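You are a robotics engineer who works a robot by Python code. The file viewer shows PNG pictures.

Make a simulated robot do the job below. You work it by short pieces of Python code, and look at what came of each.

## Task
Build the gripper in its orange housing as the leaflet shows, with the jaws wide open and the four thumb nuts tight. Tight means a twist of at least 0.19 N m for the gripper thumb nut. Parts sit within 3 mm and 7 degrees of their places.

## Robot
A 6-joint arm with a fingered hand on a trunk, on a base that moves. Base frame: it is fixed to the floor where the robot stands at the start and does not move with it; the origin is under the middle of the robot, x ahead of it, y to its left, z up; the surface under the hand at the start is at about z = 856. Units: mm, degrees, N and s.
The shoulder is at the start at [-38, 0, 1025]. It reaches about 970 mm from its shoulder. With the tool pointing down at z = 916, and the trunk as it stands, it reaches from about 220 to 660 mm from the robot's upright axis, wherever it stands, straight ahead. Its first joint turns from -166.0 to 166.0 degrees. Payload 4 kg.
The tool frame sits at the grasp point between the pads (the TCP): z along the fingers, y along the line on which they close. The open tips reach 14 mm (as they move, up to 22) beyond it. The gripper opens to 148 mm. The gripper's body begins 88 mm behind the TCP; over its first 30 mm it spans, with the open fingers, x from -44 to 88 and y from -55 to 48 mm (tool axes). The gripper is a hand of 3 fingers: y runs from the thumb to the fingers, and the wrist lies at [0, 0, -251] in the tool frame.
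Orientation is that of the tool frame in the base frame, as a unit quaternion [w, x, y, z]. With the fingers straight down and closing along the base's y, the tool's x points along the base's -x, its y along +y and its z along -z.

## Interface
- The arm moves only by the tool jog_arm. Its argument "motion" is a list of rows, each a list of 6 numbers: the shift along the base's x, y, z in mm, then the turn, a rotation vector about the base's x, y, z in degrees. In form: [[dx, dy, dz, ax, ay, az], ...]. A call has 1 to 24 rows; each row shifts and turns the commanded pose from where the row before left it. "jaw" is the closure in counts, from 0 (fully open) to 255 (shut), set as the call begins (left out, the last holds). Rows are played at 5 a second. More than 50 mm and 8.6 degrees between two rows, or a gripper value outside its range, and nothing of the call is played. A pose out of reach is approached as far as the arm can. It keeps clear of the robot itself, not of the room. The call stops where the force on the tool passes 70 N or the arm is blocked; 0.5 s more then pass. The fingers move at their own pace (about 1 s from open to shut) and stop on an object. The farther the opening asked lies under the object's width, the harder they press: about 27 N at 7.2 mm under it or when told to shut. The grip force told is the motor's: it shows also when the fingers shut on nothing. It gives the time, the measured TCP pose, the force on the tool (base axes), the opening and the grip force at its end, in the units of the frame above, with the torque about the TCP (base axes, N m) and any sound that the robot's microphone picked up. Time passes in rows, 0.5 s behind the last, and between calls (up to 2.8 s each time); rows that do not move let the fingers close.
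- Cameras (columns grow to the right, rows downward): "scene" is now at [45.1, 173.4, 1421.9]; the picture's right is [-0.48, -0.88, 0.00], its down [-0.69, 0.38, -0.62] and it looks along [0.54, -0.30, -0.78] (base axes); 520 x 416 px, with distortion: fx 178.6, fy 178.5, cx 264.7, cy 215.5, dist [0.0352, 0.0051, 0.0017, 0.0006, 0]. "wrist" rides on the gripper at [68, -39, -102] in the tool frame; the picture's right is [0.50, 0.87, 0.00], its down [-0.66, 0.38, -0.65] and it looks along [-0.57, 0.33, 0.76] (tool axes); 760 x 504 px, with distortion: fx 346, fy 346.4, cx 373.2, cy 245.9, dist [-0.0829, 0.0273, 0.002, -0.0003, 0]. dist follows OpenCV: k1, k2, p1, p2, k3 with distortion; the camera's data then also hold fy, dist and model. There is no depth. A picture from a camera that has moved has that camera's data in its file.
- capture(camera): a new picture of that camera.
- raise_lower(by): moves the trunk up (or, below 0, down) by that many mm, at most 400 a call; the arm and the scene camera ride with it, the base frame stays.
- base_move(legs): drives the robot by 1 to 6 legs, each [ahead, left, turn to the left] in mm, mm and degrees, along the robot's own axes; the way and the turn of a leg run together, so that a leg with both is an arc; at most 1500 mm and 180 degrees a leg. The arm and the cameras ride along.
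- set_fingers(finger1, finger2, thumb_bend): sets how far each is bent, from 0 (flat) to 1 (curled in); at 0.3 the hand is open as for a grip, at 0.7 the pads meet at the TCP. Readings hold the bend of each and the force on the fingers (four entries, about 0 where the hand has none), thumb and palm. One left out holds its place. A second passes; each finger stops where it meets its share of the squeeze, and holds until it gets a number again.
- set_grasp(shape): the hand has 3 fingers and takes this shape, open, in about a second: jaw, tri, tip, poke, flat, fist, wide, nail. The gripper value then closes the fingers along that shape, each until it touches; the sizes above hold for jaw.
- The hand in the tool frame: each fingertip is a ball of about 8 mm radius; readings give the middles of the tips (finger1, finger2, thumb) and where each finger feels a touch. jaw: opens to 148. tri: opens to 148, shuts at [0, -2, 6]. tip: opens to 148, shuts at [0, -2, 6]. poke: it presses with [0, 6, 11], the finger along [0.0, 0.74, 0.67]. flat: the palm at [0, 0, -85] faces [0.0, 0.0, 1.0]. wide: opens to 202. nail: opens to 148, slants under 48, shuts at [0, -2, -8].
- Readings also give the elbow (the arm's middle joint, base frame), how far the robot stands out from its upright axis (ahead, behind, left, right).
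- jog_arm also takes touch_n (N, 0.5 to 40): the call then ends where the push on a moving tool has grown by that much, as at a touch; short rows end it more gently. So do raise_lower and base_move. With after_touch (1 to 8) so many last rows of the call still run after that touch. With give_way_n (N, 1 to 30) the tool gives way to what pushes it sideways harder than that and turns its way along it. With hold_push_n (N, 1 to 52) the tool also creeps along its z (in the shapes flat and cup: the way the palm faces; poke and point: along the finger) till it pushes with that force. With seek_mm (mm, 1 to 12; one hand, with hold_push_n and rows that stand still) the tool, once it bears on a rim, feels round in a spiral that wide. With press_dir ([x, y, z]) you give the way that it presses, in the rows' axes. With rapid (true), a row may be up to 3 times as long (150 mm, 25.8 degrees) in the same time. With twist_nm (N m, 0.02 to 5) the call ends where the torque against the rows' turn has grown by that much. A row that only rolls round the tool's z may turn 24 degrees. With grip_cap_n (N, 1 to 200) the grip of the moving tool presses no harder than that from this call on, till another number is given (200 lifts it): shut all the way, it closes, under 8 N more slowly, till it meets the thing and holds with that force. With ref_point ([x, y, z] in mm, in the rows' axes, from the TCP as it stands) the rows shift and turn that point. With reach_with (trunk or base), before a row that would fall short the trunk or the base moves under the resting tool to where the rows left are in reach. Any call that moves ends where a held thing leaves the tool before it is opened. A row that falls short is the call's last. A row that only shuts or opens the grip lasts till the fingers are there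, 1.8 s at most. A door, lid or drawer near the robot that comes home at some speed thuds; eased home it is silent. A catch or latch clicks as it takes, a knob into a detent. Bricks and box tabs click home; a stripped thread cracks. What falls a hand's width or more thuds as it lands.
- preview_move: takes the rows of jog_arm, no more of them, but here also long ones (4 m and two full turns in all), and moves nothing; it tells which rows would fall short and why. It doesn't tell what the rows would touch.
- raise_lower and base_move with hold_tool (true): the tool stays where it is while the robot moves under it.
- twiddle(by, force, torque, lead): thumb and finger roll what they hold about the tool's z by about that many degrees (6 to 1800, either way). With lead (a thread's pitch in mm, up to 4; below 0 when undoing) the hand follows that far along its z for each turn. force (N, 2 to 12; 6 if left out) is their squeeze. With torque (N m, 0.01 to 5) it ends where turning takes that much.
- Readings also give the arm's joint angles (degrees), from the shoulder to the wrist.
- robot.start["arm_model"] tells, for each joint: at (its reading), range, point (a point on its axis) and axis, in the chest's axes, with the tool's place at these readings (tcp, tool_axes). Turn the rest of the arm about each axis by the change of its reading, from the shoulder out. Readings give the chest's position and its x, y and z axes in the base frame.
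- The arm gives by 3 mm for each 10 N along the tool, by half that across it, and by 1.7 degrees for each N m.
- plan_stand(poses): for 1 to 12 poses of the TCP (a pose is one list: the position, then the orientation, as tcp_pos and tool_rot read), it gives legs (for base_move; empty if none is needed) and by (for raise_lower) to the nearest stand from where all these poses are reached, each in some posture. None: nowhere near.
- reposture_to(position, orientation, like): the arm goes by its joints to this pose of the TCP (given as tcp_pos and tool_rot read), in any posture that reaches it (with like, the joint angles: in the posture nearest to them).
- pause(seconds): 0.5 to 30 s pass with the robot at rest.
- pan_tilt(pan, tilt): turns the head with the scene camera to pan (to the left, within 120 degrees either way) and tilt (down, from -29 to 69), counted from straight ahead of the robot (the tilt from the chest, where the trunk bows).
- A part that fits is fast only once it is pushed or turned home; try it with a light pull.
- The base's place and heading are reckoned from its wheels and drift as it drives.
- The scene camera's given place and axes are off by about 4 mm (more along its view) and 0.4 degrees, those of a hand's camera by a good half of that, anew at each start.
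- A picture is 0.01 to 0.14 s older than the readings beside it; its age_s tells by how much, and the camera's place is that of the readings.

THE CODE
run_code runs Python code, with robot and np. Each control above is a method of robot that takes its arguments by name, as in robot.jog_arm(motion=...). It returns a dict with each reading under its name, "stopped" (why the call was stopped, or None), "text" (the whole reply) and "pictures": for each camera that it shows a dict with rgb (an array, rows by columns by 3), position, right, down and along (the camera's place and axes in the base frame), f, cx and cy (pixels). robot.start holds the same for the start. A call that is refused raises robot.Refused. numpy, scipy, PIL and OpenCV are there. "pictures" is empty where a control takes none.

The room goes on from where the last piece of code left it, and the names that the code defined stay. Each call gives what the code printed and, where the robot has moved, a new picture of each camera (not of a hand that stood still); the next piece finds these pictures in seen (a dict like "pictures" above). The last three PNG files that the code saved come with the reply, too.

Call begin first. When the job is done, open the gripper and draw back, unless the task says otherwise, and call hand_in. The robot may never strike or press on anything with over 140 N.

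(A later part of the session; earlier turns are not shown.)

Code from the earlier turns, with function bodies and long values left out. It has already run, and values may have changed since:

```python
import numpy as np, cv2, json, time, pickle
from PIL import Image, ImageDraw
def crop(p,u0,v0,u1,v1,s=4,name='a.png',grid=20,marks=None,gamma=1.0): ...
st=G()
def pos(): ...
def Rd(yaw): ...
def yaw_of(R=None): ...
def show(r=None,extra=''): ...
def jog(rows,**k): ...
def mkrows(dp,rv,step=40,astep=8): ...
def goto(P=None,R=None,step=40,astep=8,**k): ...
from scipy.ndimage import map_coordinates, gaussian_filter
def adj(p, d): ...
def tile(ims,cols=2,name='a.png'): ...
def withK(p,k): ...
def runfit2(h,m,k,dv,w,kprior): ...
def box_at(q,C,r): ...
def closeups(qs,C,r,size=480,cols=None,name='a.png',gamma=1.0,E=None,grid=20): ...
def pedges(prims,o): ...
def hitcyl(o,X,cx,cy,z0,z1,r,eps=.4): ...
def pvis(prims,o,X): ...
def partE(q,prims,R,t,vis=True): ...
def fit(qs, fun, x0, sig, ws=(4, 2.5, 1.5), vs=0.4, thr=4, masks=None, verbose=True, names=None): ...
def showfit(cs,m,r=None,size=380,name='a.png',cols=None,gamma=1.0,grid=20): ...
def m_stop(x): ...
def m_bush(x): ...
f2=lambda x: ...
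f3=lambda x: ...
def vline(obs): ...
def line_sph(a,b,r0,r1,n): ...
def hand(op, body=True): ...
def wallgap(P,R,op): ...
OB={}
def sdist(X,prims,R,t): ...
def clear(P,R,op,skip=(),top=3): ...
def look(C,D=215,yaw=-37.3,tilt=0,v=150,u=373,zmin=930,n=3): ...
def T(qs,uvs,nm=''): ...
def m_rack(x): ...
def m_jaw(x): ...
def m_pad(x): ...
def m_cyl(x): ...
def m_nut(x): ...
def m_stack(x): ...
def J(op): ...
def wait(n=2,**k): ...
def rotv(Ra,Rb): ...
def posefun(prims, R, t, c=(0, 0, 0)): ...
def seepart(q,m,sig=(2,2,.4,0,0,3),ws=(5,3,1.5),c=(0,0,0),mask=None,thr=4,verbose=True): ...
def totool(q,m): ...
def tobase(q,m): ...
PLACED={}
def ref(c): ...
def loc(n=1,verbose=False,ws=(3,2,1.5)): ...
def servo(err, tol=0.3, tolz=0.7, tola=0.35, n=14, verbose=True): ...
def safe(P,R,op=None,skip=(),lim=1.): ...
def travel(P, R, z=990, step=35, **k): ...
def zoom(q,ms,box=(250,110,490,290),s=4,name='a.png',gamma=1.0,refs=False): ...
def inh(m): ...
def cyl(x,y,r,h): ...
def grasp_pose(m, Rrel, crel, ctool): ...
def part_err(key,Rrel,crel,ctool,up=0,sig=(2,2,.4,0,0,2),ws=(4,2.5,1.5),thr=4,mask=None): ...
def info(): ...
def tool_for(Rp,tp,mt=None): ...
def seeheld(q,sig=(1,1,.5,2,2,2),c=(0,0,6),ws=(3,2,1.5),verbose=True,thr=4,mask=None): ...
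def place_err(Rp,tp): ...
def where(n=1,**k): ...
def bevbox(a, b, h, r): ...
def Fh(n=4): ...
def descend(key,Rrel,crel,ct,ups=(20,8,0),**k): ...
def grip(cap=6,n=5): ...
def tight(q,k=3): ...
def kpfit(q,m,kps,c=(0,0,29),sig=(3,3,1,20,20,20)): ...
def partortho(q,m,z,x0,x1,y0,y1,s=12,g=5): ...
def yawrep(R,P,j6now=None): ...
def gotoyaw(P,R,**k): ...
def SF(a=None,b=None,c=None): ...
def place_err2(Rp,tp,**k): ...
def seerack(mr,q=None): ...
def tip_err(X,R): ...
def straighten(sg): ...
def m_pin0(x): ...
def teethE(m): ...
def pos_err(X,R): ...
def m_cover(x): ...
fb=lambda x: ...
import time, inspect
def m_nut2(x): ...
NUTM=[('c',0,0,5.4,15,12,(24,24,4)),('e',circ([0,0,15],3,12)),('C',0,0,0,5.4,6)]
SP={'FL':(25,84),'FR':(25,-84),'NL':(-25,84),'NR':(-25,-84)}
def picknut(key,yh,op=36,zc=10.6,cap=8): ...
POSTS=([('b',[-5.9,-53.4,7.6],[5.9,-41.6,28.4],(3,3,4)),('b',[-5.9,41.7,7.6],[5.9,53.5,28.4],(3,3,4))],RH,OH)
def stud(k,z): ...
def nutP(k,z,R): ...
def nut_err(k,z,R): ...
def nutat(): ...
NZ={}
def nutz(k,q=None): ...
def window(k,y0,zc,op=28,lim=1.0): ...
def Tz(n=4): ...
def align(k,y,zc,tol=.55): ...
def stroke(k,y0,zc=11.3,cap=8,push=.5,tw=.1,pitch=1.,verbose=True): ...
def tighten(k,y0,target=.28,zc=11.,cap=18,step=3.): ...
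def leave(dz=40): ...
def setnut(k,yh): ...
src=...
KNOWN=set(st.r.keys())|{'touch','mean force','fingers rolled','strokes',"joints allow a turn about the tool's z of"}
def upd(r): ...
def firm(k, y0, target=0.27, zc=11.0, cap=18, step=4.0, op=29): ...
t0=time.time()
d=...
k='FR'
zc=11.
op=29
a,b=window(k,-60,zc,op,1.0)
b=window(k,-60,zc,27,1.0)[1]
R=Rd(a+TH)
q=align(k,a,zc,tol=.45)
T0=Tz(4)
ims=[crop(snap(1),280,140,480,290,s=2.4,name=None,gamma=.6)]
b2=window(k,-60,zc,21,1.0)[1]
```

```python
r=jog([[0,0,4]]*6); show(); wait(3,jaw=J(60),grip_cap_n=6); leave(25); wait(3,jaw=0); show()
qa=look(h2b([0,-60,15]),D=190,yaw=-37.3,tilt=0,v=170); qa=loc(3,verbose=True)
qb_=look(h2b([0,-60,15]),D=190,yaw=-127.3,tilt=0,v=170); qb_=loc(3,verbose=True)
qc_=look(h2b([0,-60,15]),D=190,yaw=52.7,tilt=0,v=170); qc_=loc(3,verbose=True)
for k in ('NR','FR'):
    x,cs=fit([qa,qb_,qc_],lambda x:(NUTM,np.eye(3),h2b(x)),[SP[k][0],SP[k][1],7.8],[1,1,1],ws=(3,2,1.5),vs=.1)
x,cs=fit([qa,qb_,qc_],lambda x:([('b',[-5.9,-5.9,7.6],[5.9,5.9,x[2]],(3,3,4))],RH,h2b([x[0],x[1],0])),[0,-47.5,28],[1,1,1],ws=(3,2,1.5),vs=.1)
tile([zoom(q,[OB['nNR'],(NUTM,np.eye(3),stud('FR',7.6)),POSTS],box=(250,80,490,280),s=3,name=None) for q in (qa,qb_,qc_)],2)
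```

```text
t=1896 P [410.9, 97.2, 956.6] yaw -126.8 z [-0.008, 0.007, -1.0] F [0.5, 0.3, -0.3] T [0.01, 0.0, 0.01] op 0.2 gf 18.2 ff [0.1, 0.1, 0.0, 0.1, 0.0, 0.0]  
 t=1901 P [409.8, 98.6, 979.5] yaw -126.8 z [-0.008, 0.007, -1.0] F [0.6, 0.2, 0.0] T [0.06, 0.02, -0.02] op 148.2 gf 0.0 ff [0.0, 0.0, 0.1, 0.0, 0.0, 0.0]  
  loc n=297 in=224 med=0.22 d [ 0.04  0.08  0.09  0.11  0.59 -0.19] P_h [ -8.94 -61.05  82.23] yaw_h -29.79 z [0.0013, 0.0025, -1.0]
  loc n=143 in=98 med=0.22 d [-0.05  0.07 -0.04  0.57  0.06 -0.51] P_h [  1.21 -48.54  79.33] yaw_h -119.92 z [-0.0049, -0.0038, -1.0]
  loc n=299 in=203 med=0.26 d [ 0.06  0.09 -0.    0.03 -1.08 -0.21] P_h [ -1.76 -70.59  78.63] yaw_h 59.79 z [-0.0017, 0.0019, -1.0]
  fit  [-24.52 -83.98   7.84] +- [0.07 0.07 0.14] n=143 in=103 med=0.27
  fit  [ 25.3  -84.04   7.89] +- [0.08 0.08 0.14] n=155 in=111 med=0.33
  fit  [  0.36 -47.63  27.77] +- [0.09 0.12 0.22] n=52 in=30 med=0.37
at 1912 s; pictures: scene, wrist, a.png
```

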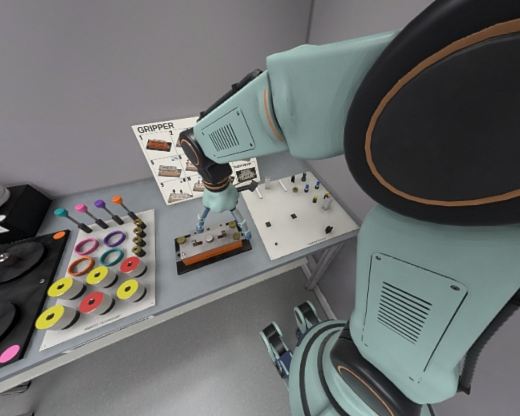

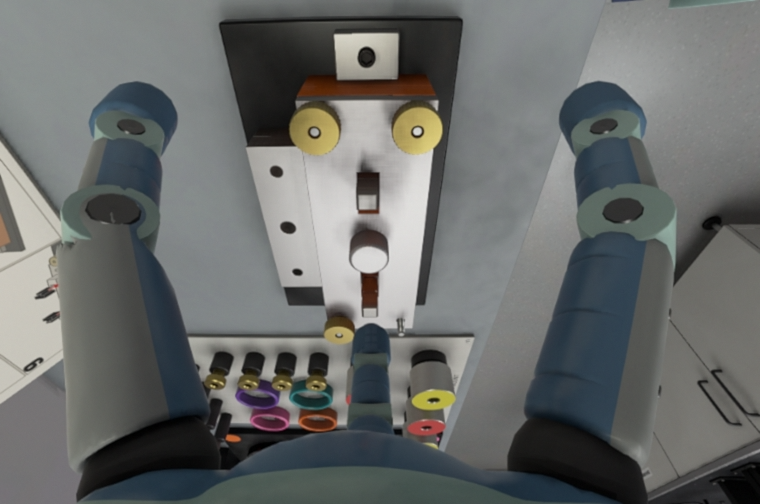

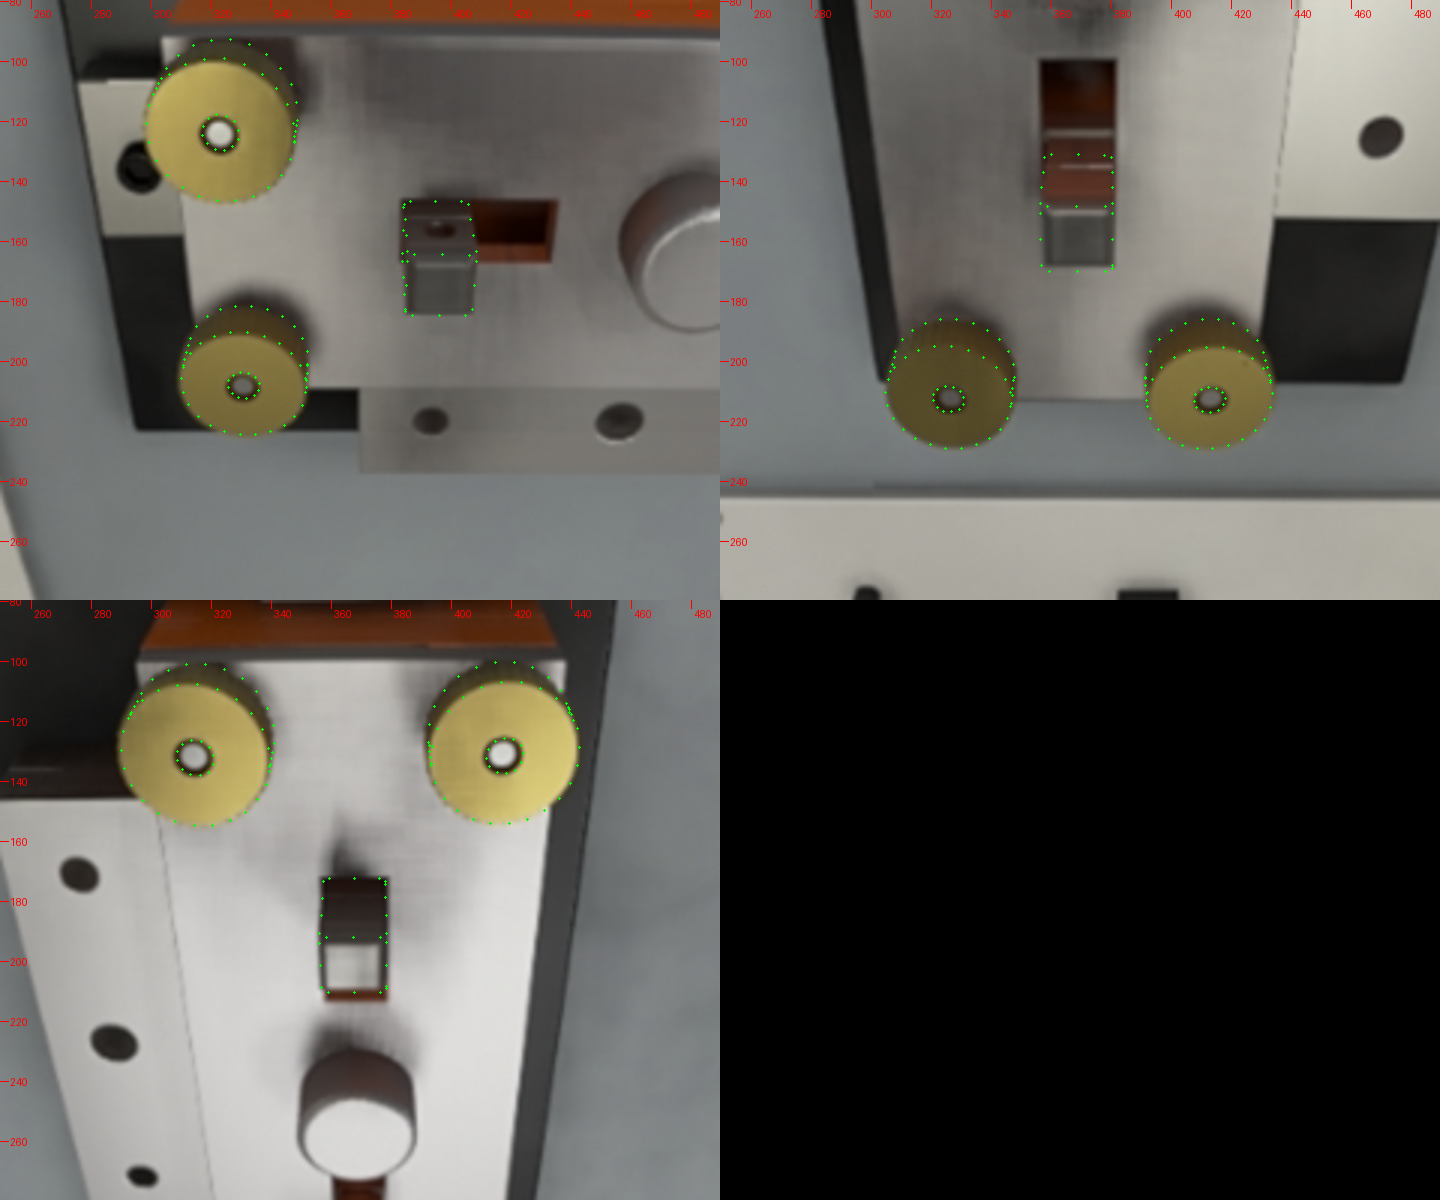

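```python
src='''
def nalign(k,y,zc,tol=.45,n=5):
    R=Rd(y+TH)
    for i in range(n):
        q=loc(); st.q=q
        m=seepart(q,(NUTM,np.eye(3),stud(k,NZ[k])),sig=(1,1,.01,.01,.01,0),mask=tight(q),ws=(3,2,1.5),verbose=False); st.m=m
        d=m[2]+[0,0,zc]-(q['P']+q['R']@np.array([.2,0,6])); rv=rotv(R,q['R'])
        if (np.hypot(*d[:2])<tol and abs(d[2])<.6 and np.linalg.norm(rv[:2])<.6 and abs(rv[2])<1.5) or i==n-1: break
        jog(mkrows(d,rv,6,8))
    return d
def firm(k,y0,target=.27,zc=9.8,cap=17,step=3.5,op=28.5):
    a,b=window(k,y0,zc,op,.5); b2=max(window(k,y0,zc,22,.5)[1],b-14)
    wait(2,jaw=J(60)); wait(2,jaw=J(op))
    R=Rd(a+TH); gotoyaw(stud(k,NZ[k]+zc+6+16),R,step=15)
    nalign(k,a,zc+14,tol=.5)
    r=jog([[0,0,-3.5]]*4,touch_n=3)
    if r['stopped']: show()
    d=nalign(k,a,zc); T0=Tz(6); assert max(st.r['finger forces'])<1,'touching'
    wait(4,jaw=255,grip_cap_n=6); wait(4,grip_cap_n=cap); log=[]; done=False; a=yaw_of()-TH; tm=0
    while yaw_of()-TH-b2>1.5:
        s=min(step if log else 1.5*step,yaw_of()-TH-b2)
        r=jog([[0,0,0,0,0,-s/2]]*2,twist_nm=.25)
        if r['stopped'] or r['opening']<16: break
        t=(Tz(2)*2+r['ft_torque'][2])/3-T0
        if t>target-.03: t=(t*3+(Tz(6)-T0)*6)/9
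        log.append((round(float(a-(yaw_of()-TH)),1),round(t,3))); tm=max(tm,t)
        if t>target: done=True; break
        if t<tm-.08: print('   slip'); break
    print('  ',k,(round(a),b,b2),'d',d,'T0 %.3f'%T0,log,r['stopped'] or '','op',st.r['opening'],st.r['finger forces'],st.r['fingertips'])
    if not r['stopped']:
        back=min(b-(yaw_of()-TH),log[-1][1]/.024)
        if back>1: jog([[0,0,0,0,0,back/2]]*2); print('   unwound %.1f T %.2f'%(back,Tz(2)-T0))
    wait(3,jaw=J(28),grip_cap_n=6); ff=st.r['finger forces']
    if max(ff)>.6: print('   still touching',ff); wait(2,jaw=J(31))
    leave(20); return done,log
'''
open('lib20.py','w').write(src); exec(src)
NZ['FR']=NZ['NR']=NZ['FL']=7.8
for k in NZ: OB['n'+k]=PLACED['n'+k]=(NUTM,np.eye(3),stud(k,7.8))
d,log=firm('FR',-60); print(d)
```

```text
slip
   FR (-46, -70, -78) d [ 0.01  0.11 -0.59] T0 0.002 [(5.1, 0.068), (8.3, 0.188), (12.0, 0.181), (15.3, 0.095)]  op 21.1 [19.8, 15.2, 0.1, 0.0, 10.4, 0.1] [[18.3, 8.3, 5.3], [-14.1, 7.1, 4.4], [0.4, -16.0, 4.9]]
False
at 1938 s; pictures: scene, wrist
```

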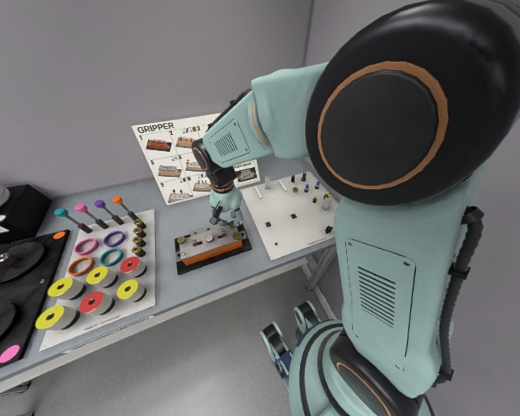

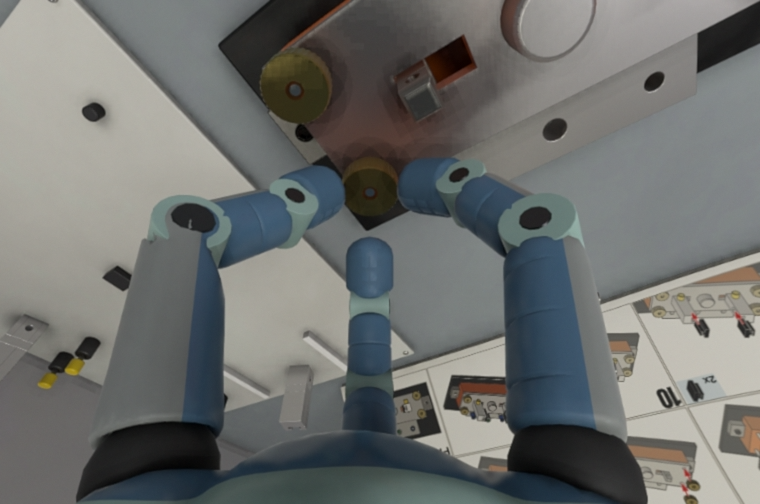

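```python
src='''
def smooth(k,y0,tw=.27,zc=9.8,cap=20,op=28.5,rate=2.,extra=10):
    a,b=window(k,y0,zc,op,.5); b2=max(window(k,y0,zc,22,.5)[1],b-extra)
    wait(2,jaw=J(60)); wait(2,jaw=J(op))
    R=Rd(a+TH); gotoyaw(stud(k,NZ[k]+zc+6+16),R,step=15)
    nalign(k,a,zc+14,tol=.5)
    r=jog([[0,0,-3.5]]*4,touch_n=3)
    if r['stopped']: show()
    d=nalign(k,a,zc); T0=Tz(6); assert max(st.r['finger forces'])<1,'touching'
    wait(3,jaw=255,grip_cap_n=6); wait(2,grip_cap_n=cap); a=yaw_of()-TH; t1=Tz(3)-T0; p0=pos(); info()
    n=int((a-b2)/rate); r=jog([[0,0,0,0,0,-rate]]*n,twist_nm=max(.05,tw-t1)); ts=[r['ft_torque'][2]]+[wait(1)['ft_torque'][2] for i in range(4)]
    print('  ',k,(round(a),b,b2),'T0 %.3f t1 %.3f'%(T0,t1),'turned %.1f'%(a-(yaw_of()-TH)),ts,r['stopped'],'moved',pos()-p0); info()
    t=np.mean(ts[:3])-T0
    if r['opening']>16:
        back=min(b-(yaw_of()-TH),t/.024)
        if back>1: jog([[0,0,0,0,0,back/2]]*2); print('   unwound %.1f T %.2f'%(back,Tz(2)-T0))
    wait(3,jaw=J(28),grip_cap_n=6); ff=st.r['finger forces']
    if max(ff)>.6: print('   still touching',ff); wait(2,jaw=J(31))
    leave(20); return t,r['stopped']
'''
open('lib21.py','w').write(src); exec(src)
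print(smooth('FR',0))
```

```text
tips [[16.3, 9.2, 5.8], [-14.6, 8.3, 4.3], [-0.7, -17.0, 5.4]] touch [[11.7, 6.7, 5.2], [-11.4, 5.3, 4.8], [0.8, -12.5, 4.4]] op 21.7 gf 13.1 ff [12.0, 11.3, 0.1, 0.0, 11.7, 0.0] F [-0.48, 0.46, -0.56]
   FR (10, -6, -12) T0 0.002 t1 0.042 turned 22.1 [0.11, 0.11, 0.07, 0.07, 0.03] None moved [-0.6  1.2  0.8]
   tips [[14.7, 9.8, 5.3], [-14.8, 8.7, 4.2], [0.6, -15.6, 4.9]] touch [[11.0, 8.5, 4.7], [-9.9, 6.3, 4.7], [0.3, -11.3, 5.4]] op 21.1 gf 19.7 ff [19.8, 16.7, 0.0, 0.0, 17.7, 0.1] F [-0.41, -2.32, -0.07]
   unwound 4.0 T -0.07
(np.float64(0.09500000000000001), None)
at 1960 s; pictures: scene, wrist
```

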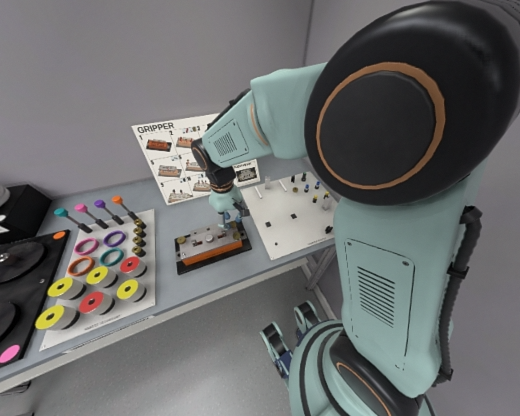

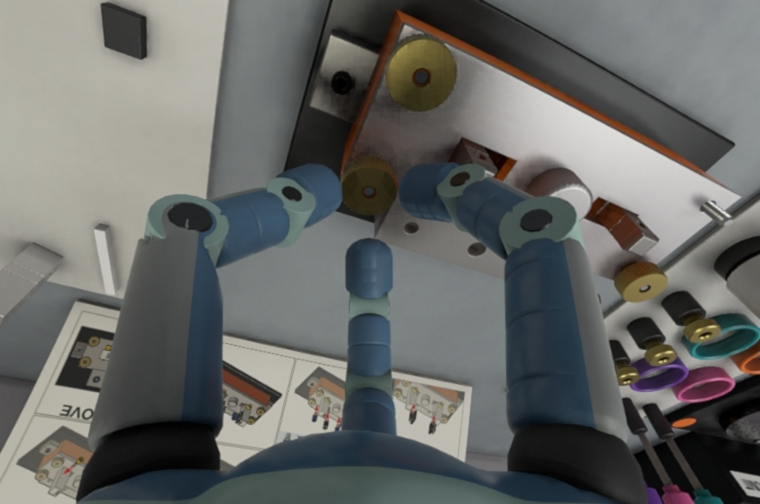

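```python
out=[]
for i,I in enumerate(ims):
    A=np.array(I).astype(float).mean(2)
    # crop rows v 176..196, u 345..400
    B=A[int((174-140)*2.4):int((198-140)*2.4),int((345-280)*2.4):int((400-280)*2.4)]
    B=B-gaussian_filter(B,(0,5)); B=np.clip(128+B*14,0,255).astype(np.uint8)
    out.append(np.array(Image.fromarray(B).resize((B.shape[1]*5,B.shape[0]*2),Image.BICUBIC).convert('RGB')))
tile(out,1,'a.png')
```

```text
at 1960 s; pictures: a.png
```

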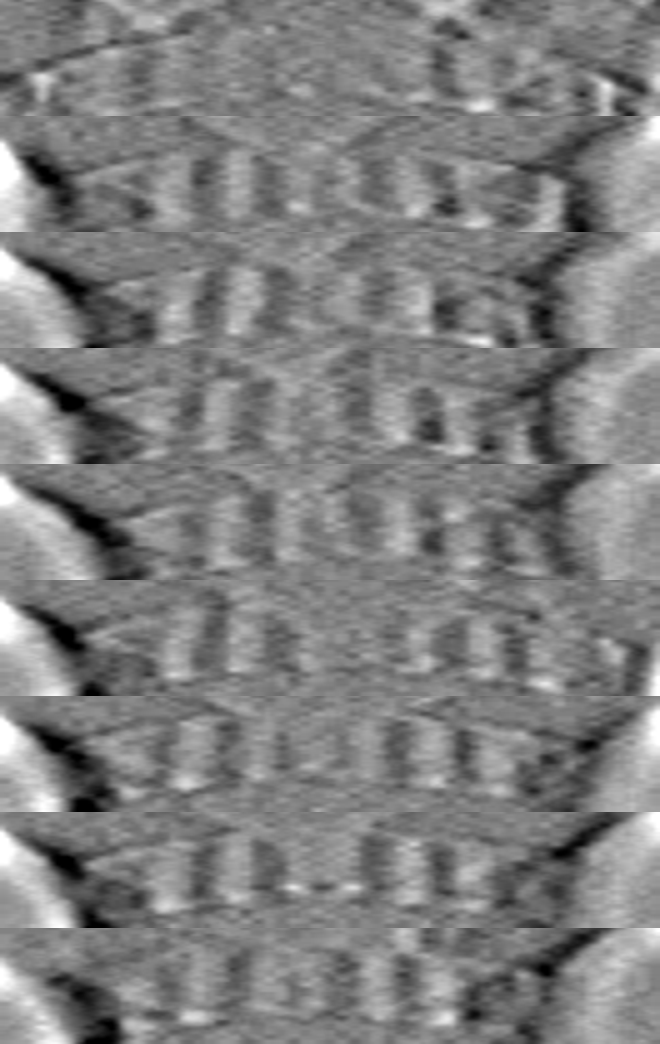

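```python
src='''
def smooth(k,y0,tw=.28,zc=9.5,cap=27,op=28.5,rate=3.,extra=8,start=None,span=None):
    a,b=window(k,y0,zc,op,.5); b2=max(window(k,y0,zc,22,.5)[1],b-extra)
    if start is not None: a=start
    if span: b2=max(b2,a-span)
    wait(2,jaw=J(60)); wait(2,jaw=J(op))
    R=Rd(a+TH); gotoyaw(stud(k,NZ[k]+zc+6+16),R,step=15)
    nalign(k,a,zc+14,tol=.5)
    r=jog([[0,0,-3.5]]*4,touch_n=3)
    if r['stopped']: show()
    d=nalign(k,a,zc); T0=Tz(6); assert max(st.r['finger forces'])<1,'touching'
    wait(3,jaw=255,grip_cap_n=6); st.k0=snap(2); wait(4,grip_cap_n=cap); a=yaw_of()-TH; t1=(st.r['ft_torque'][2]+Tz(1))/2-T0; p0=pos(); info()
    n=int((a-b2)/rate); r=jog([[0,0,0,0,0,-rate]]*n,twist_nm=max(.05,tw-t1)); why=r['stopped']; ts=[r['ft_torque'][2]]
    if r['opening']>14: ts+=[wait(1)['ft_torque'][2] for i in range(2)]
    print('  ',k,(round(a),b,b2),'T0 %.3f t1 %.3f'%(T0,t1),'turned %.1f'%(a-(yaw_of()-TH)),ts,why,'moved',pos()-p0); info()
    t=np.mean(ts[:3])-T0
    if st.r['opening']>14:
        back=min(b-(yaw_of()-TH),t/.03)
        if back>1: jog([[0,0,0,0,0,back/2]]*2); print('   unwound %.1f T %.2f'%(back,Tz(1)-T0))
    wait(3,jaw=J(28),grip_cap_n=6); ff=st.r['finger forces']
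    if max(ff)>.6: print('   still touching',ff); wait(2,jaw=J(31))
    leave(20); return t,why
'''
open('lib21.py','w').write(src); exec(src)
print(smooth('FR',-60,span=21))
```

```text
tips [[15.5, 8.5, 6.8], [-13.9, 9.0, 5.5], [0.1, -16.3, 5.6]] touch [[12.1, 6.6, 5.5], [-9.7, 5.2, 5.4], [-0.7, -11.1, 6.1]] op 18.8 gf 19.3 ff [16.9, 15.9, 0.0, 0.0, 17.0, 0.0] F [-0.48, 0.16, 0.29]
   FR (-46, -70, -67) T0 -0.013 t1 0.008 turned 17.6 [0.24, 0.25, 0.25] None moved [-1.7 -1.3  1.3]
   tips [[18.2, 7.3, 5.8], [-14.5, 4.1, 3.9], [0.4, -15.1, 4.7]] touch [[14.3, 5.7, 6.2], [-9.0, 2.3, 4.5], [0.9, -11.0, 6.0]] op 18.4 gf 26.6 ff [29.6, 23.6, 0.1, 0.0, 24.8, 0.0] F [-4.2, -5.89, -0.46]
   still touching [3.2, 0.0, 0.0, 0.0, 0.1, 0.1]
(np.float64(0.26), None)
at 1981 s; pictures: scene, wrist
```

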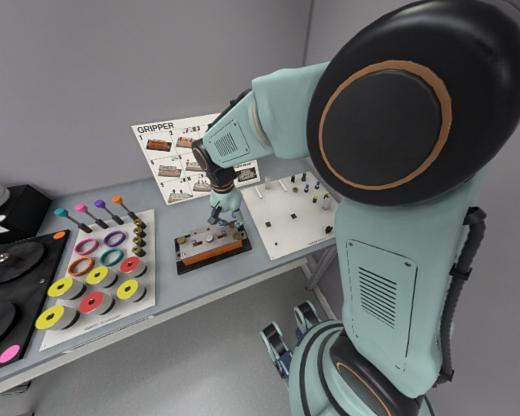

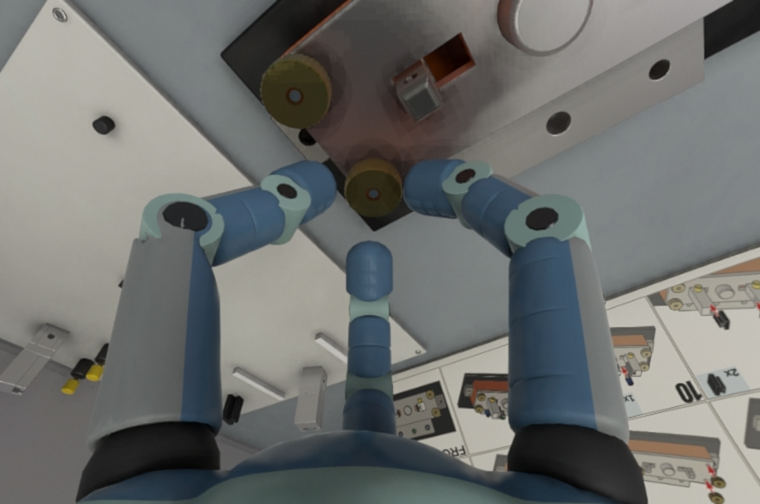

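```python
t0=time.time()
print([(y,)+clear(OB['nut4'][2]+[0,0,16.5],Rd(y+TH),34,skip=('nut4','sheet'),top=1)[0] for y in range(4,22,2)])
leave(20); wait(2,jaw=J(60))
picknut('nut4',12,op=34,zc=10.3); OB.pop('nut4'); r=goto(pos()+[0,0,40],None,step=8); info()
setnut('NL',0); print(time.time()-t0)
```

```text
[(4, 'fit1', 0.6), (6, 'fit1', 2.1), (8, 'fit1', 3.6), (10, 'bar2', 4.4), (12, 'bar2', 3.7), (14, 'bar2', 3.1), (16, 'bar2', 2.6), (18, 'bar2', 2.1), (20, 'bar2', 1.6)]
[('sheet', 2.3), ('bar2', 3.6), ('fit1', 6.6)]
  seen off [ 1.37  0.15 -0.15]
  servo [0.52, 0.07, 0.17] left [ 0.17  0.03 -0.12 -0.36  0.17 -0.25]
 t=1996 P [495.4, -229.6, 873.1] yaw 4.9 z [0.002, 0.006, -1.0] F [1.2, -0.5, 0.1] T [0.02, -0.03, -0.01] op 21.3 gf 7.7 ff [6.9, 7.3, 0.0, 0.0, 6.8, 0.0]  
   tips [[15.0, 7.8, 5.7], [-15.0, 7.9, 5.6], [-0.3, -17.9, 5.3]] touch [[11.2, 4.3, 5.9], [-10.5, 6.1, 5.3], [-1.4, -12.7, 5.7]] op 21.3 gf 7.7 ff [6.9, 7.3, 0.0, 0.0, 6.8, 0.0] F [0.25, 0.03, -0.09]
  fit  [-0.27 -1.24  0.31  0.25 -0.26  0.  ] +- [0.17 0.13 0.27 0.72 0.66 0.  ] n=30 in=23 med=0.13
in tool [ 0.25 -1.2  15.96]
   tips [[16.8, 7.9, 6.0], [-14.6, 8.9, 5.2], [-0.7, -18.2, 5.1]] touch [[11.1, 5.2, 6.4], [-9.9, 6.1, 6.0], [-1.0, -13.0, 5.0]] op 21.3 gf 9.1 ff [7.4, 7.1, 0.0, 0.0, 6.8, 0.1] F [-0.4, 1.0, -1.2]
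  fit  [-0.    0.91  0.03 -0.    0.    0.  ] +- [0.16 0.08 0.24 0.01 0.01 0.01] n=32 in=26 med=0.22
in tool [ 0.37 -0.29 15.93]
  servo [1.81, 1.12, 0.55, 0.69, 0.69, 0.37, 0.29] left [-0.24  0.16 -0.36 -0.34 -0.16 -0.21]
[ 0.32 -0.07 -0.46] [-24.73  83.94  24.87]
12 [-0.8   0.5   2.83] [-25.33  83.78  12.22] None
NL z 12.271509902089518
85.38010740280151
at 2022 s; pictures: scene, wrist, b.png, a.png
```

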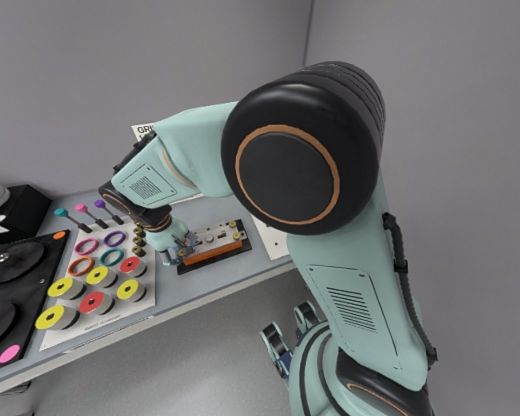

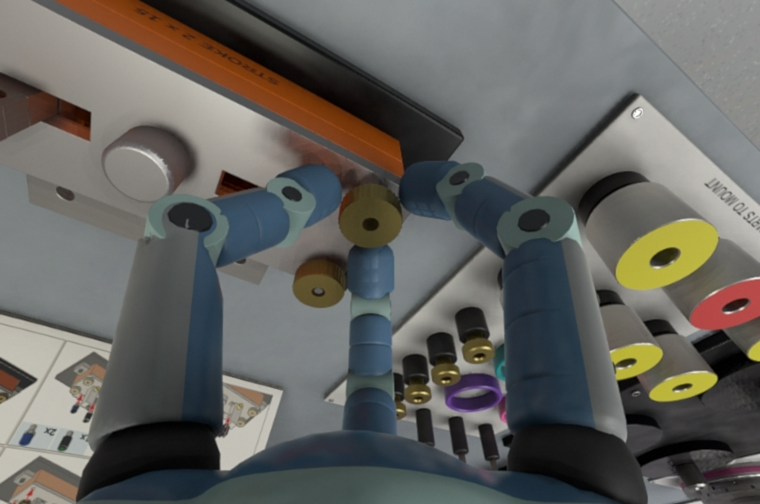

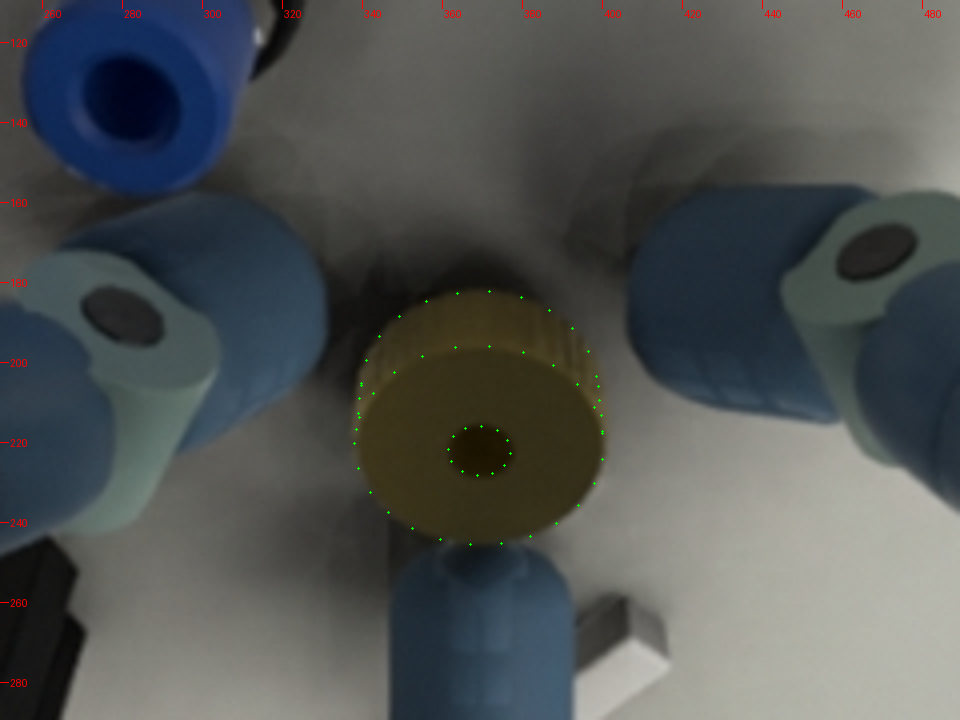

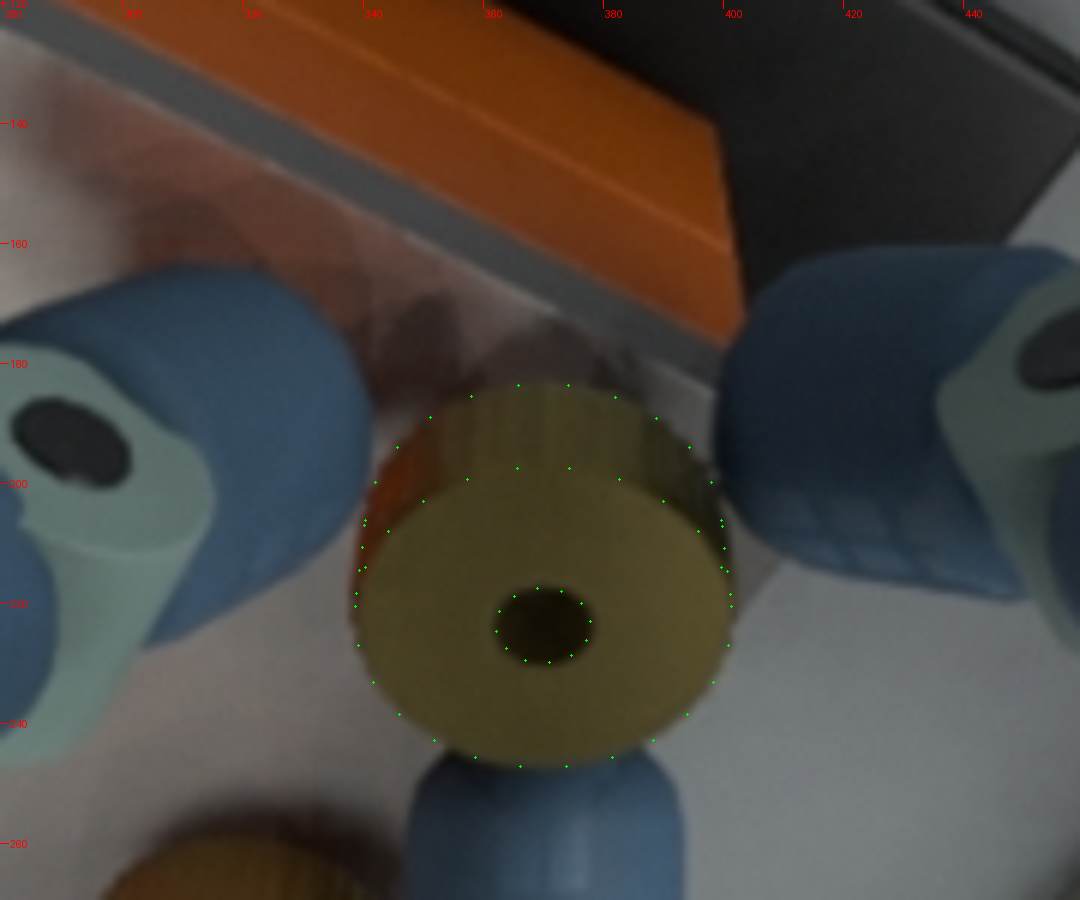

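```python
t0=time.time(); tot=0
for i in range(32):
    o=stroke('NL',0,zc=11.0); tot+=o[1]
    if max(st.r['finger forces'])>.5: wait(2); print('     after release',st.r['finger forces'])
    if o[3] or o[2]>.1: break
    if i==4 and o[0]>11.9: print('not going down'); break
print(nutz('NL'),tot,time.time()-t0); zoom(st.q,[st.m],box=(280,120,460,270),s=6)
```

```text
NL z=12.36 win (14, -24) turned 38 T [-0.01, 0.04, 0.03] F [-2.3, -1.9, -0.9] gf 8.3 
  NL z=12.25 win (14, -24) turned 38 T [0.0, 0.03, 0.05] F [-0.4, 1.7, -0.4] gf 8.3 
  NL z=12.14 win (14, -24) turned 37 T [0.02, 0.03, 0.02] F [0.1, -0.1, -0.3] gf 5.1 
  NL z=11.90 win (14, -22) turned 36 T [-0.02, 0.04, 0.04] F [-1.5, 1.4, 0.9] gf 6.0 
  NL z=12.02 win (14, -20) turned 34 T [-0.04, -0.02, 0.03] F [1.5, -3.3, 0.4] gf 7.5 
not going down
11.762083688262349 183.78629598980143 40.08077549934387
at 2047 s; pictures: scene, wrist, a.png
```

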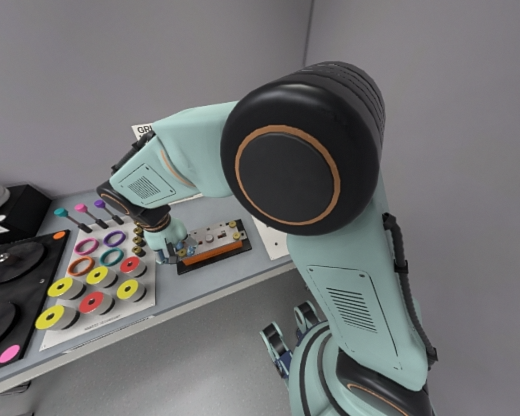

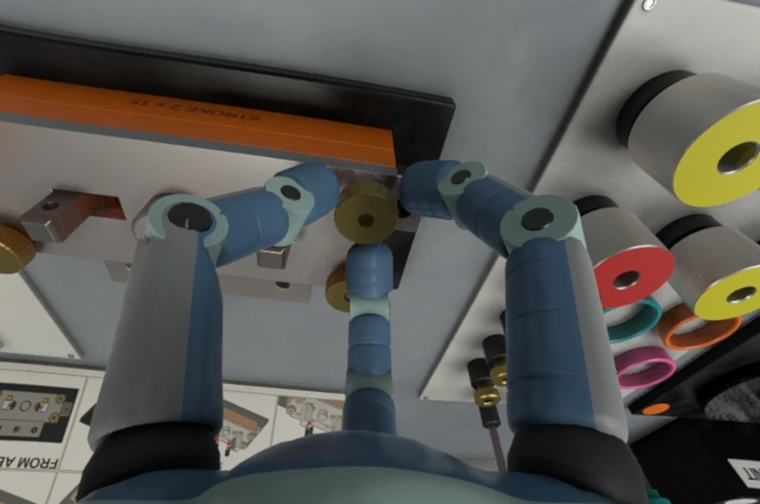

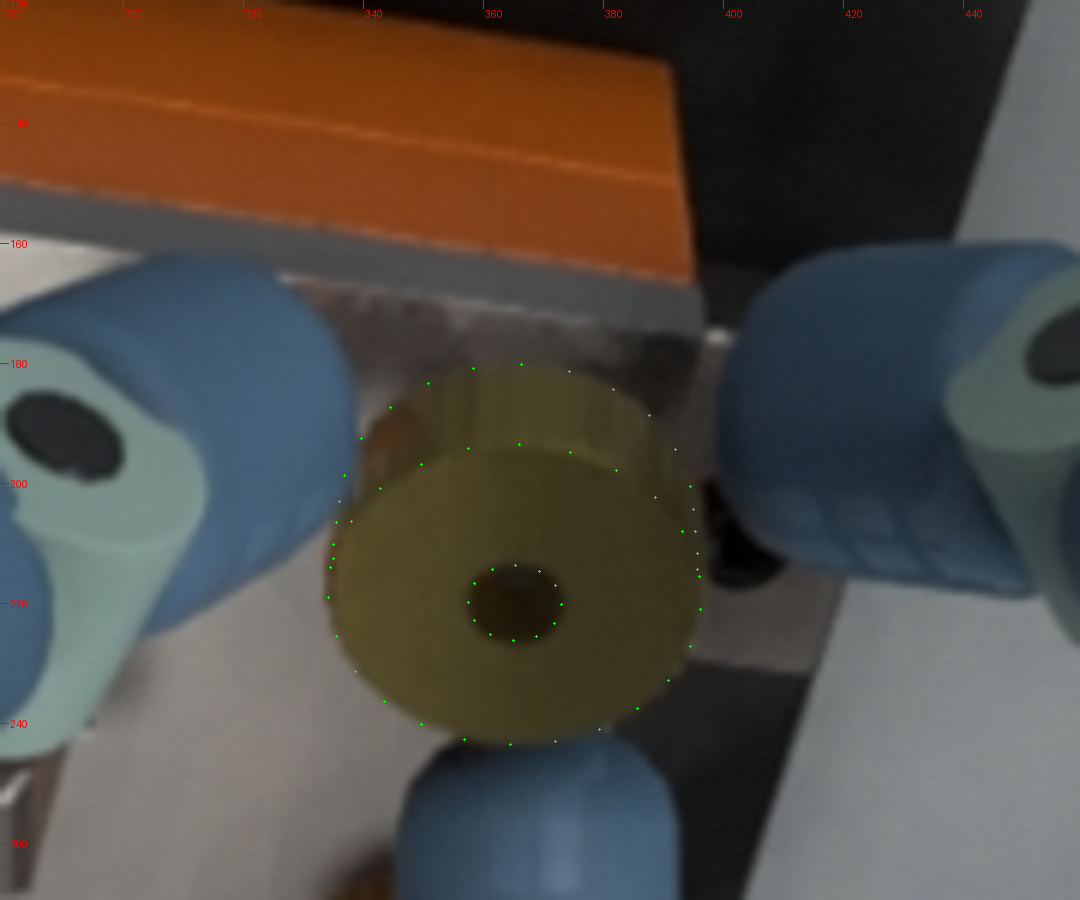

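```python
t0=time.time()
for i in range(34):
    o=stroke('NL',0,zc=11.3); tot+=o[1]
    if max(st.r['finger forces'])>.5: wait(2); print('     after release',st.r['finger forces'])
    if o[3] or o[2]>.1: break
print(nutz('NL'),tot,time.time()-t0); zoom(st.q,[st.m],box=(280,120,460,270),s=6)
```

```text
NL z=11.93 win (14, -22) turned 35 T [-0.03, -0.02, 0.02] F [-0.1, -0.5, 0.1] gf 8.1 
  NL z=11.85 win (14, -24) turned 38 T [-0.02, 0.02, 0.01] F [-0.4, -1.1, -0.4] gf 6.0 
  NL z=11.66 win (14, -22) turned 35 T [0.02, -0.01, 0.01] F [0.1, -0.4, 0.1] gf 8.0 
  NL z=11.60 win (14, -22) turned 36 T [-0.02, -0.02, -0.02] F [-0.1, 1.2, 0.3] gf 8.2 
  NL z=11.48 win (14, -20) turned 34 T [-0.01, -0.01, 0.0] F [-0.7, -0.1, -0.3] gf 7.9 
  NL z=11.52 win (14, -20) turned 34 T [0.02, 0.01, 0.02] F [0.0, -0.6, 0.1] gf 6.5 
  NL z=11.29 win (14, -20) turned 34 T [-0.01, -0.05, 0.0] F [-0.4, 0.8, 0.1] gf 8.1 
  NL z=11.31 win (14, -18) turned 32 T [0.02, -0.01, 0.03] F [0.8, -1.0, 0.7] gf 6.2 
  NL z=11.33 win (14, -20) turned 34 T [0.01, 0.0, 0.04] F [0.2, 0.4, 0.0] gf 5.9 
  NL z=11.34 win (14, -20) turned 34 T [0.02, -0.01, 0.02] F [-0.6, -0.2, 1.1] gf 7.7 
  NL z=11.09 win (14, -20) turned 34 T [-0.02, 0.01, -0.01] F [-0.2, -0.8, 0.4] gf 5.6 
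  NL z=10.97 win (14, -18) turned 32 T [0.0, 0.0, 0.03] F [0.0, 0.2, 0.7] gf 7.9 
  NL z=10.98 win (14, -18) turned 32 T [-0.03, 0.02, 0.02] F [-0.1, -0.1, 0.0] gf 5.3 
  NL z=10.99 win (14, -18) turned 32 T [-0.02, 0.01, 0.01] F [-0.9, -0.3, 0.6] gf 8.1 
  NL z=10.71 win (14, -18) turned 32 T [-0.06, 0.03, 0.02] F [-0.8, -0.5, 1.6] gf 6.0 
  NL z=10.74 win (14, -16) turned 30 T [-0.02, 0.04, 0.03] F [0.1, 0.2, 0.2] gf 8.0 
  NL z=10.51 win (14, -16) turned 30 T [0.01, 0.01, 0.05] F [-0.3, -0.1, -0.1] gf 5.6 
  NL z=10.59 win (14, -16) turned 30 T [-0.01, -0.01, 0.01] F [-0.9, -1.4, 0.7] gf 7.6 
  NL z=10.42 win (14, -16) turned 30 T [-0.01, 0.0, 0.03] F [0.0, 0.1, 0.6] gf 8.0 
  NL z=10.42 win (14, -16) turned 30 T [0.01, -0.02, 0.01] F [0.0, 0.5, -0.4] gf 8.1 
  NL z=10.31 win (14, -16) turned 31 T [0.03, 0.01, 0.05] F [-0.6, -0.5, -0.4] gf 5.7 
  NL z=10.32 win (14, -16) turned 30 T [0.01, -0.02, -0.01] F [-0.4, 0.5, 1.3] gf 7.6 
  NL z=10.16 win (14, -16) turned 30 T [0.02, -0.02, 0.03] F [-0.6, -0.2, -0.3] gf 8.7 
  NL z=10.01 win (14, -14) turned 29 T [-0.02, -0.01, 0.01] F [-1.9, 1.1, 0.6] gf 8.1 
  NL z=9.82 win (12, -14) turned 26 T [0.0, 0.01, 0.05] F [-1.2, -0.3, 0.2] gf 7.2 
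  NL z=9.72 win (12, -14) turned 25 T [-0.01, -0.01, -0.01] F [-0.3, 0.2, -0.4] gf 6.0 
  NL z=9.71 win (12, -14) turned 26 T [0.01, -0.01, 0.03] F [1.0, -0.1, -0.6] gf 8.2 
  NL z=9.73 win (12, -14) turned 26 T [0.01, -0.02, 0.03] F [-0.1, 0.7, 0.2] gf 6.1 
  NL z=9.51 win (12, -14) turned 26 T [0.02, -0.02, 0.02] F [0.3, 0.6, 0.5] gf 5.8 
  NL z=9.58 win (12, -14) turned 25 T [0.01, 0.03, 0.04] F [-2.1, -2.3, 0.9] gf 8.2 
  NL z=9.55 win (12, -14) turned 26 T [0.03, -0.02, 0.01] F [0.4, 0.1, -0.5] gf 5.4 
  NL z=9.28 win (12, -14) turned 26 T [-0.01, 0.0, 0.02] F [-0.8, 0.1, 0.5] gf 6.0 
  NL z=9.46 win (12, -12) turned 24 T [-0.02, -0.01, 0.01] F [-0.3, 0.2, 0.2] gf 7.8 
  NL z=9.28 win (12, -14) turned 26 T [-0.01, 0.02, 0.03] F [-0.3, 0.4, 0.7] gf 8.0 
9.14750066918907 1218.0941076154465 285.41578364372253
at 2216 s; pictures: scene, wrist, a.png
```

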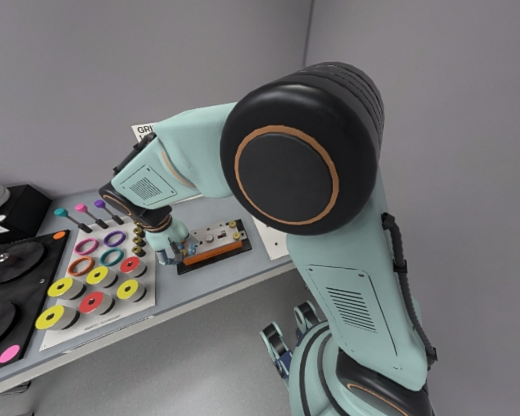

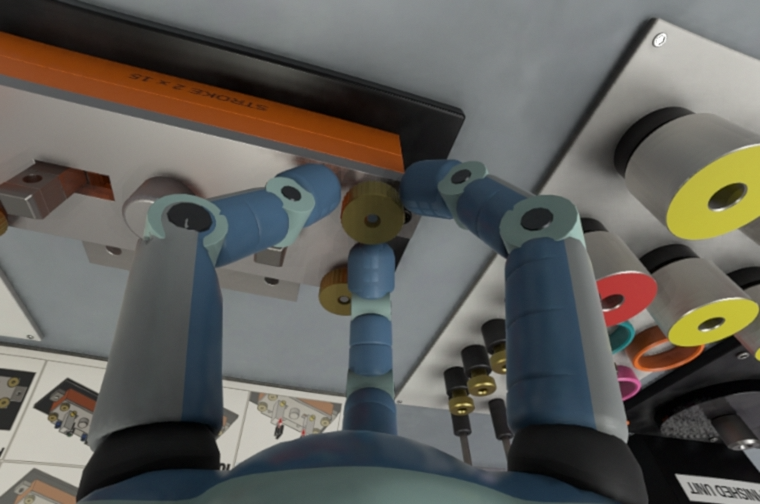

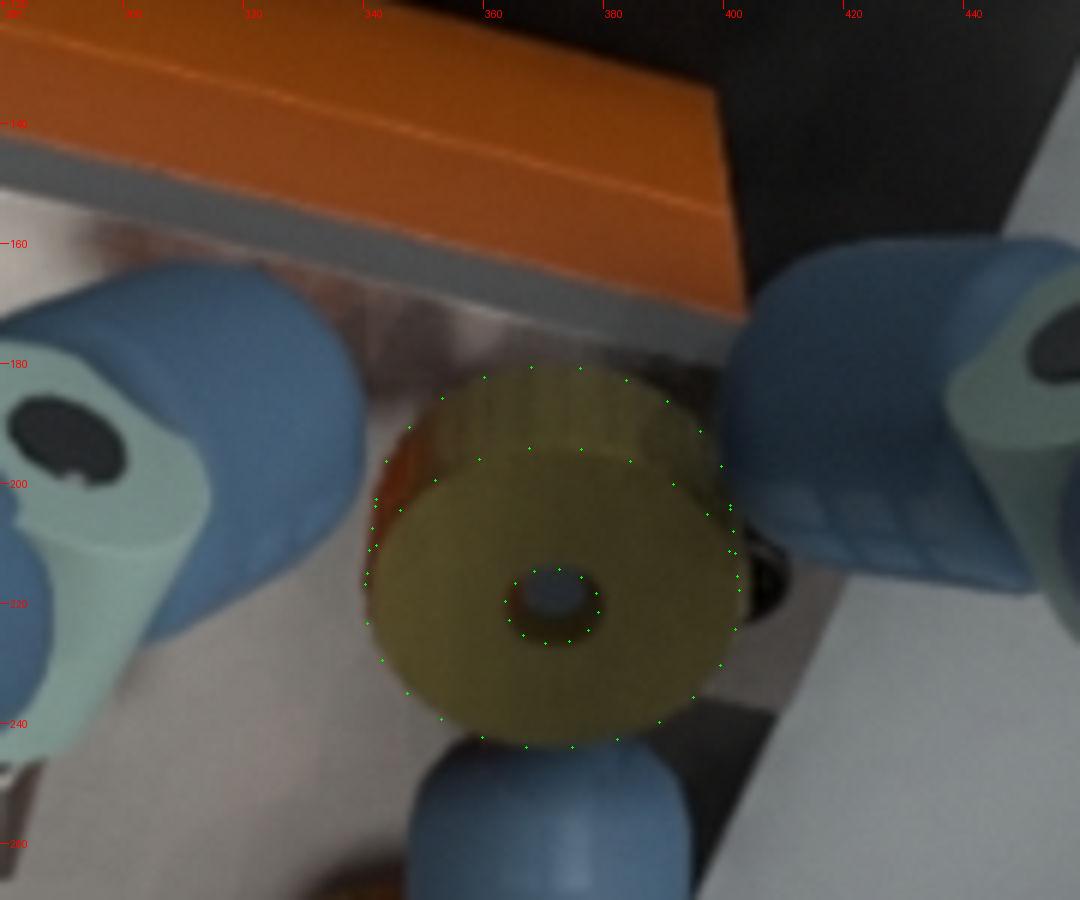

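```python
t0=time.time()
for i in range(28):
    o=stroke('NL',0,zc=11.0); tot+=o[1]
    if max(st.r['finger forces'])>.5: wait(2); print('     after release',st.r['finger forces'])
    if o[3] or o[2]>.1: break
print(nutz('NL'),tot,time.time()-t0); zoom(st.q,[st.m],box=(280,120,460,270),s=6)
```

```text
NL z=9.35 win (12, -12) turned 24 T [0.01, -0.01, 0.02] F [0.3, 1.5, -0.7] gf 6.0 
  NL z=9.11 win (12, -12) turned 24 T [0.0, 0.0, 0.04] F [-1.3, -1.3, -0.1] gf 7.6 
  NL z=9.19 win (12, -12) turned 24 T [-0.01, 0.01, 0.02] F [-2.4, 0.8, 0.0] gf 8.2 
  NL z=9.13 win (12, -12) turned 24 T [0.01, 0.01, 0.05] F [0.1, 0.1, 0.2] gf 6.7 
  NL z=9.06 win (12, -12) turned 24 T [0.03, 0.0, 0.01] F [-0.7, -1.0, 0.2] gf 8.1 
  NL z=9.05 win (12, -12) turned 23 T [-0.05, -0.01, 0.0] F [0.0, -1.1, 0.0] gf 7.1 
  NL z=8.92 win (12, -12) turned 24 T [0.0, 0.0, 0.03] F [1.4, -2.4, 1.0] gf 6.4 
  NL z=8.91 win (12, -12) turned 24 T [0.0, 0.02, -0.03] F [0.9, -0.4, 0.6] gf 8.7 
  NL z=8.81 win (12, -12) turned 24 T [-0.02, 0.01, 0.06] F [-1.4, -1.5, 4.2] gf 8.1 
  NL z=7.31 win (12, -12) turned 24 T [-0.01, 0.01, 0.04] F [-1.2, -0.4, -0.3] gf 6.0 
  NL z=8.63 win (12, -10) turned 22 T [0.0, -0.03, 0.01] F [-0.5, -0.1, 0.1] gf 8.1 
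  NL z=8.64 win (12, -10) turned 22 T [-0.01, -0.02, 0.05] F [0.6, 1.9, 0.3] gf 7.5 
  NL z=8.58 win (12, -10) turned 23 T [-0.03, -0.01, 0.02] F [-0.3, -0.5, -0.3] gf 8.4 
  NL z=8.34 win (12, -10) turned 22 T [0.01, -0.02, 0.01] F [0.5, -0.1, 0.7] gf 8.0 
  NL z=8.38 win (12, -10) turned 22 T [-0.01, 0.0, 0.04] F [0.0, -0.1, 0.7] gf 7.7 
  NL z=8.38 win (12, -10) turned 22 T [0.01, 0.03, 0.05] F [-3.6, 0.4, -1.2] gf 8.1 
  NL z=8.31 win (12, -10) turned 22 T [-0.05, -0.01, 0.0] F [-1.2, -1.4, -0.2] gf 8.1 
  NL z=8.45 win (12, -10) turned 22 T [-0.01, 0.02, 0.03] F [0.5, -0.1, 0.3] gf 5.4 
  NL z=8.15 win (12, -10) turned 23 T [-0.01, 0.04, 0.05] F [-1.5, 1.3, 0.2] gf 7.7 
  NL z=8.14 win (12, -10) turned 22 T [0.0, -0.03, 0.11] F [0.3, 0.8, 0.2] gf 7.8 
8.15575593765959 1679.2227692231265 172.73583602905273
at 2317 s; pictures: scene, wrist, a.png
```

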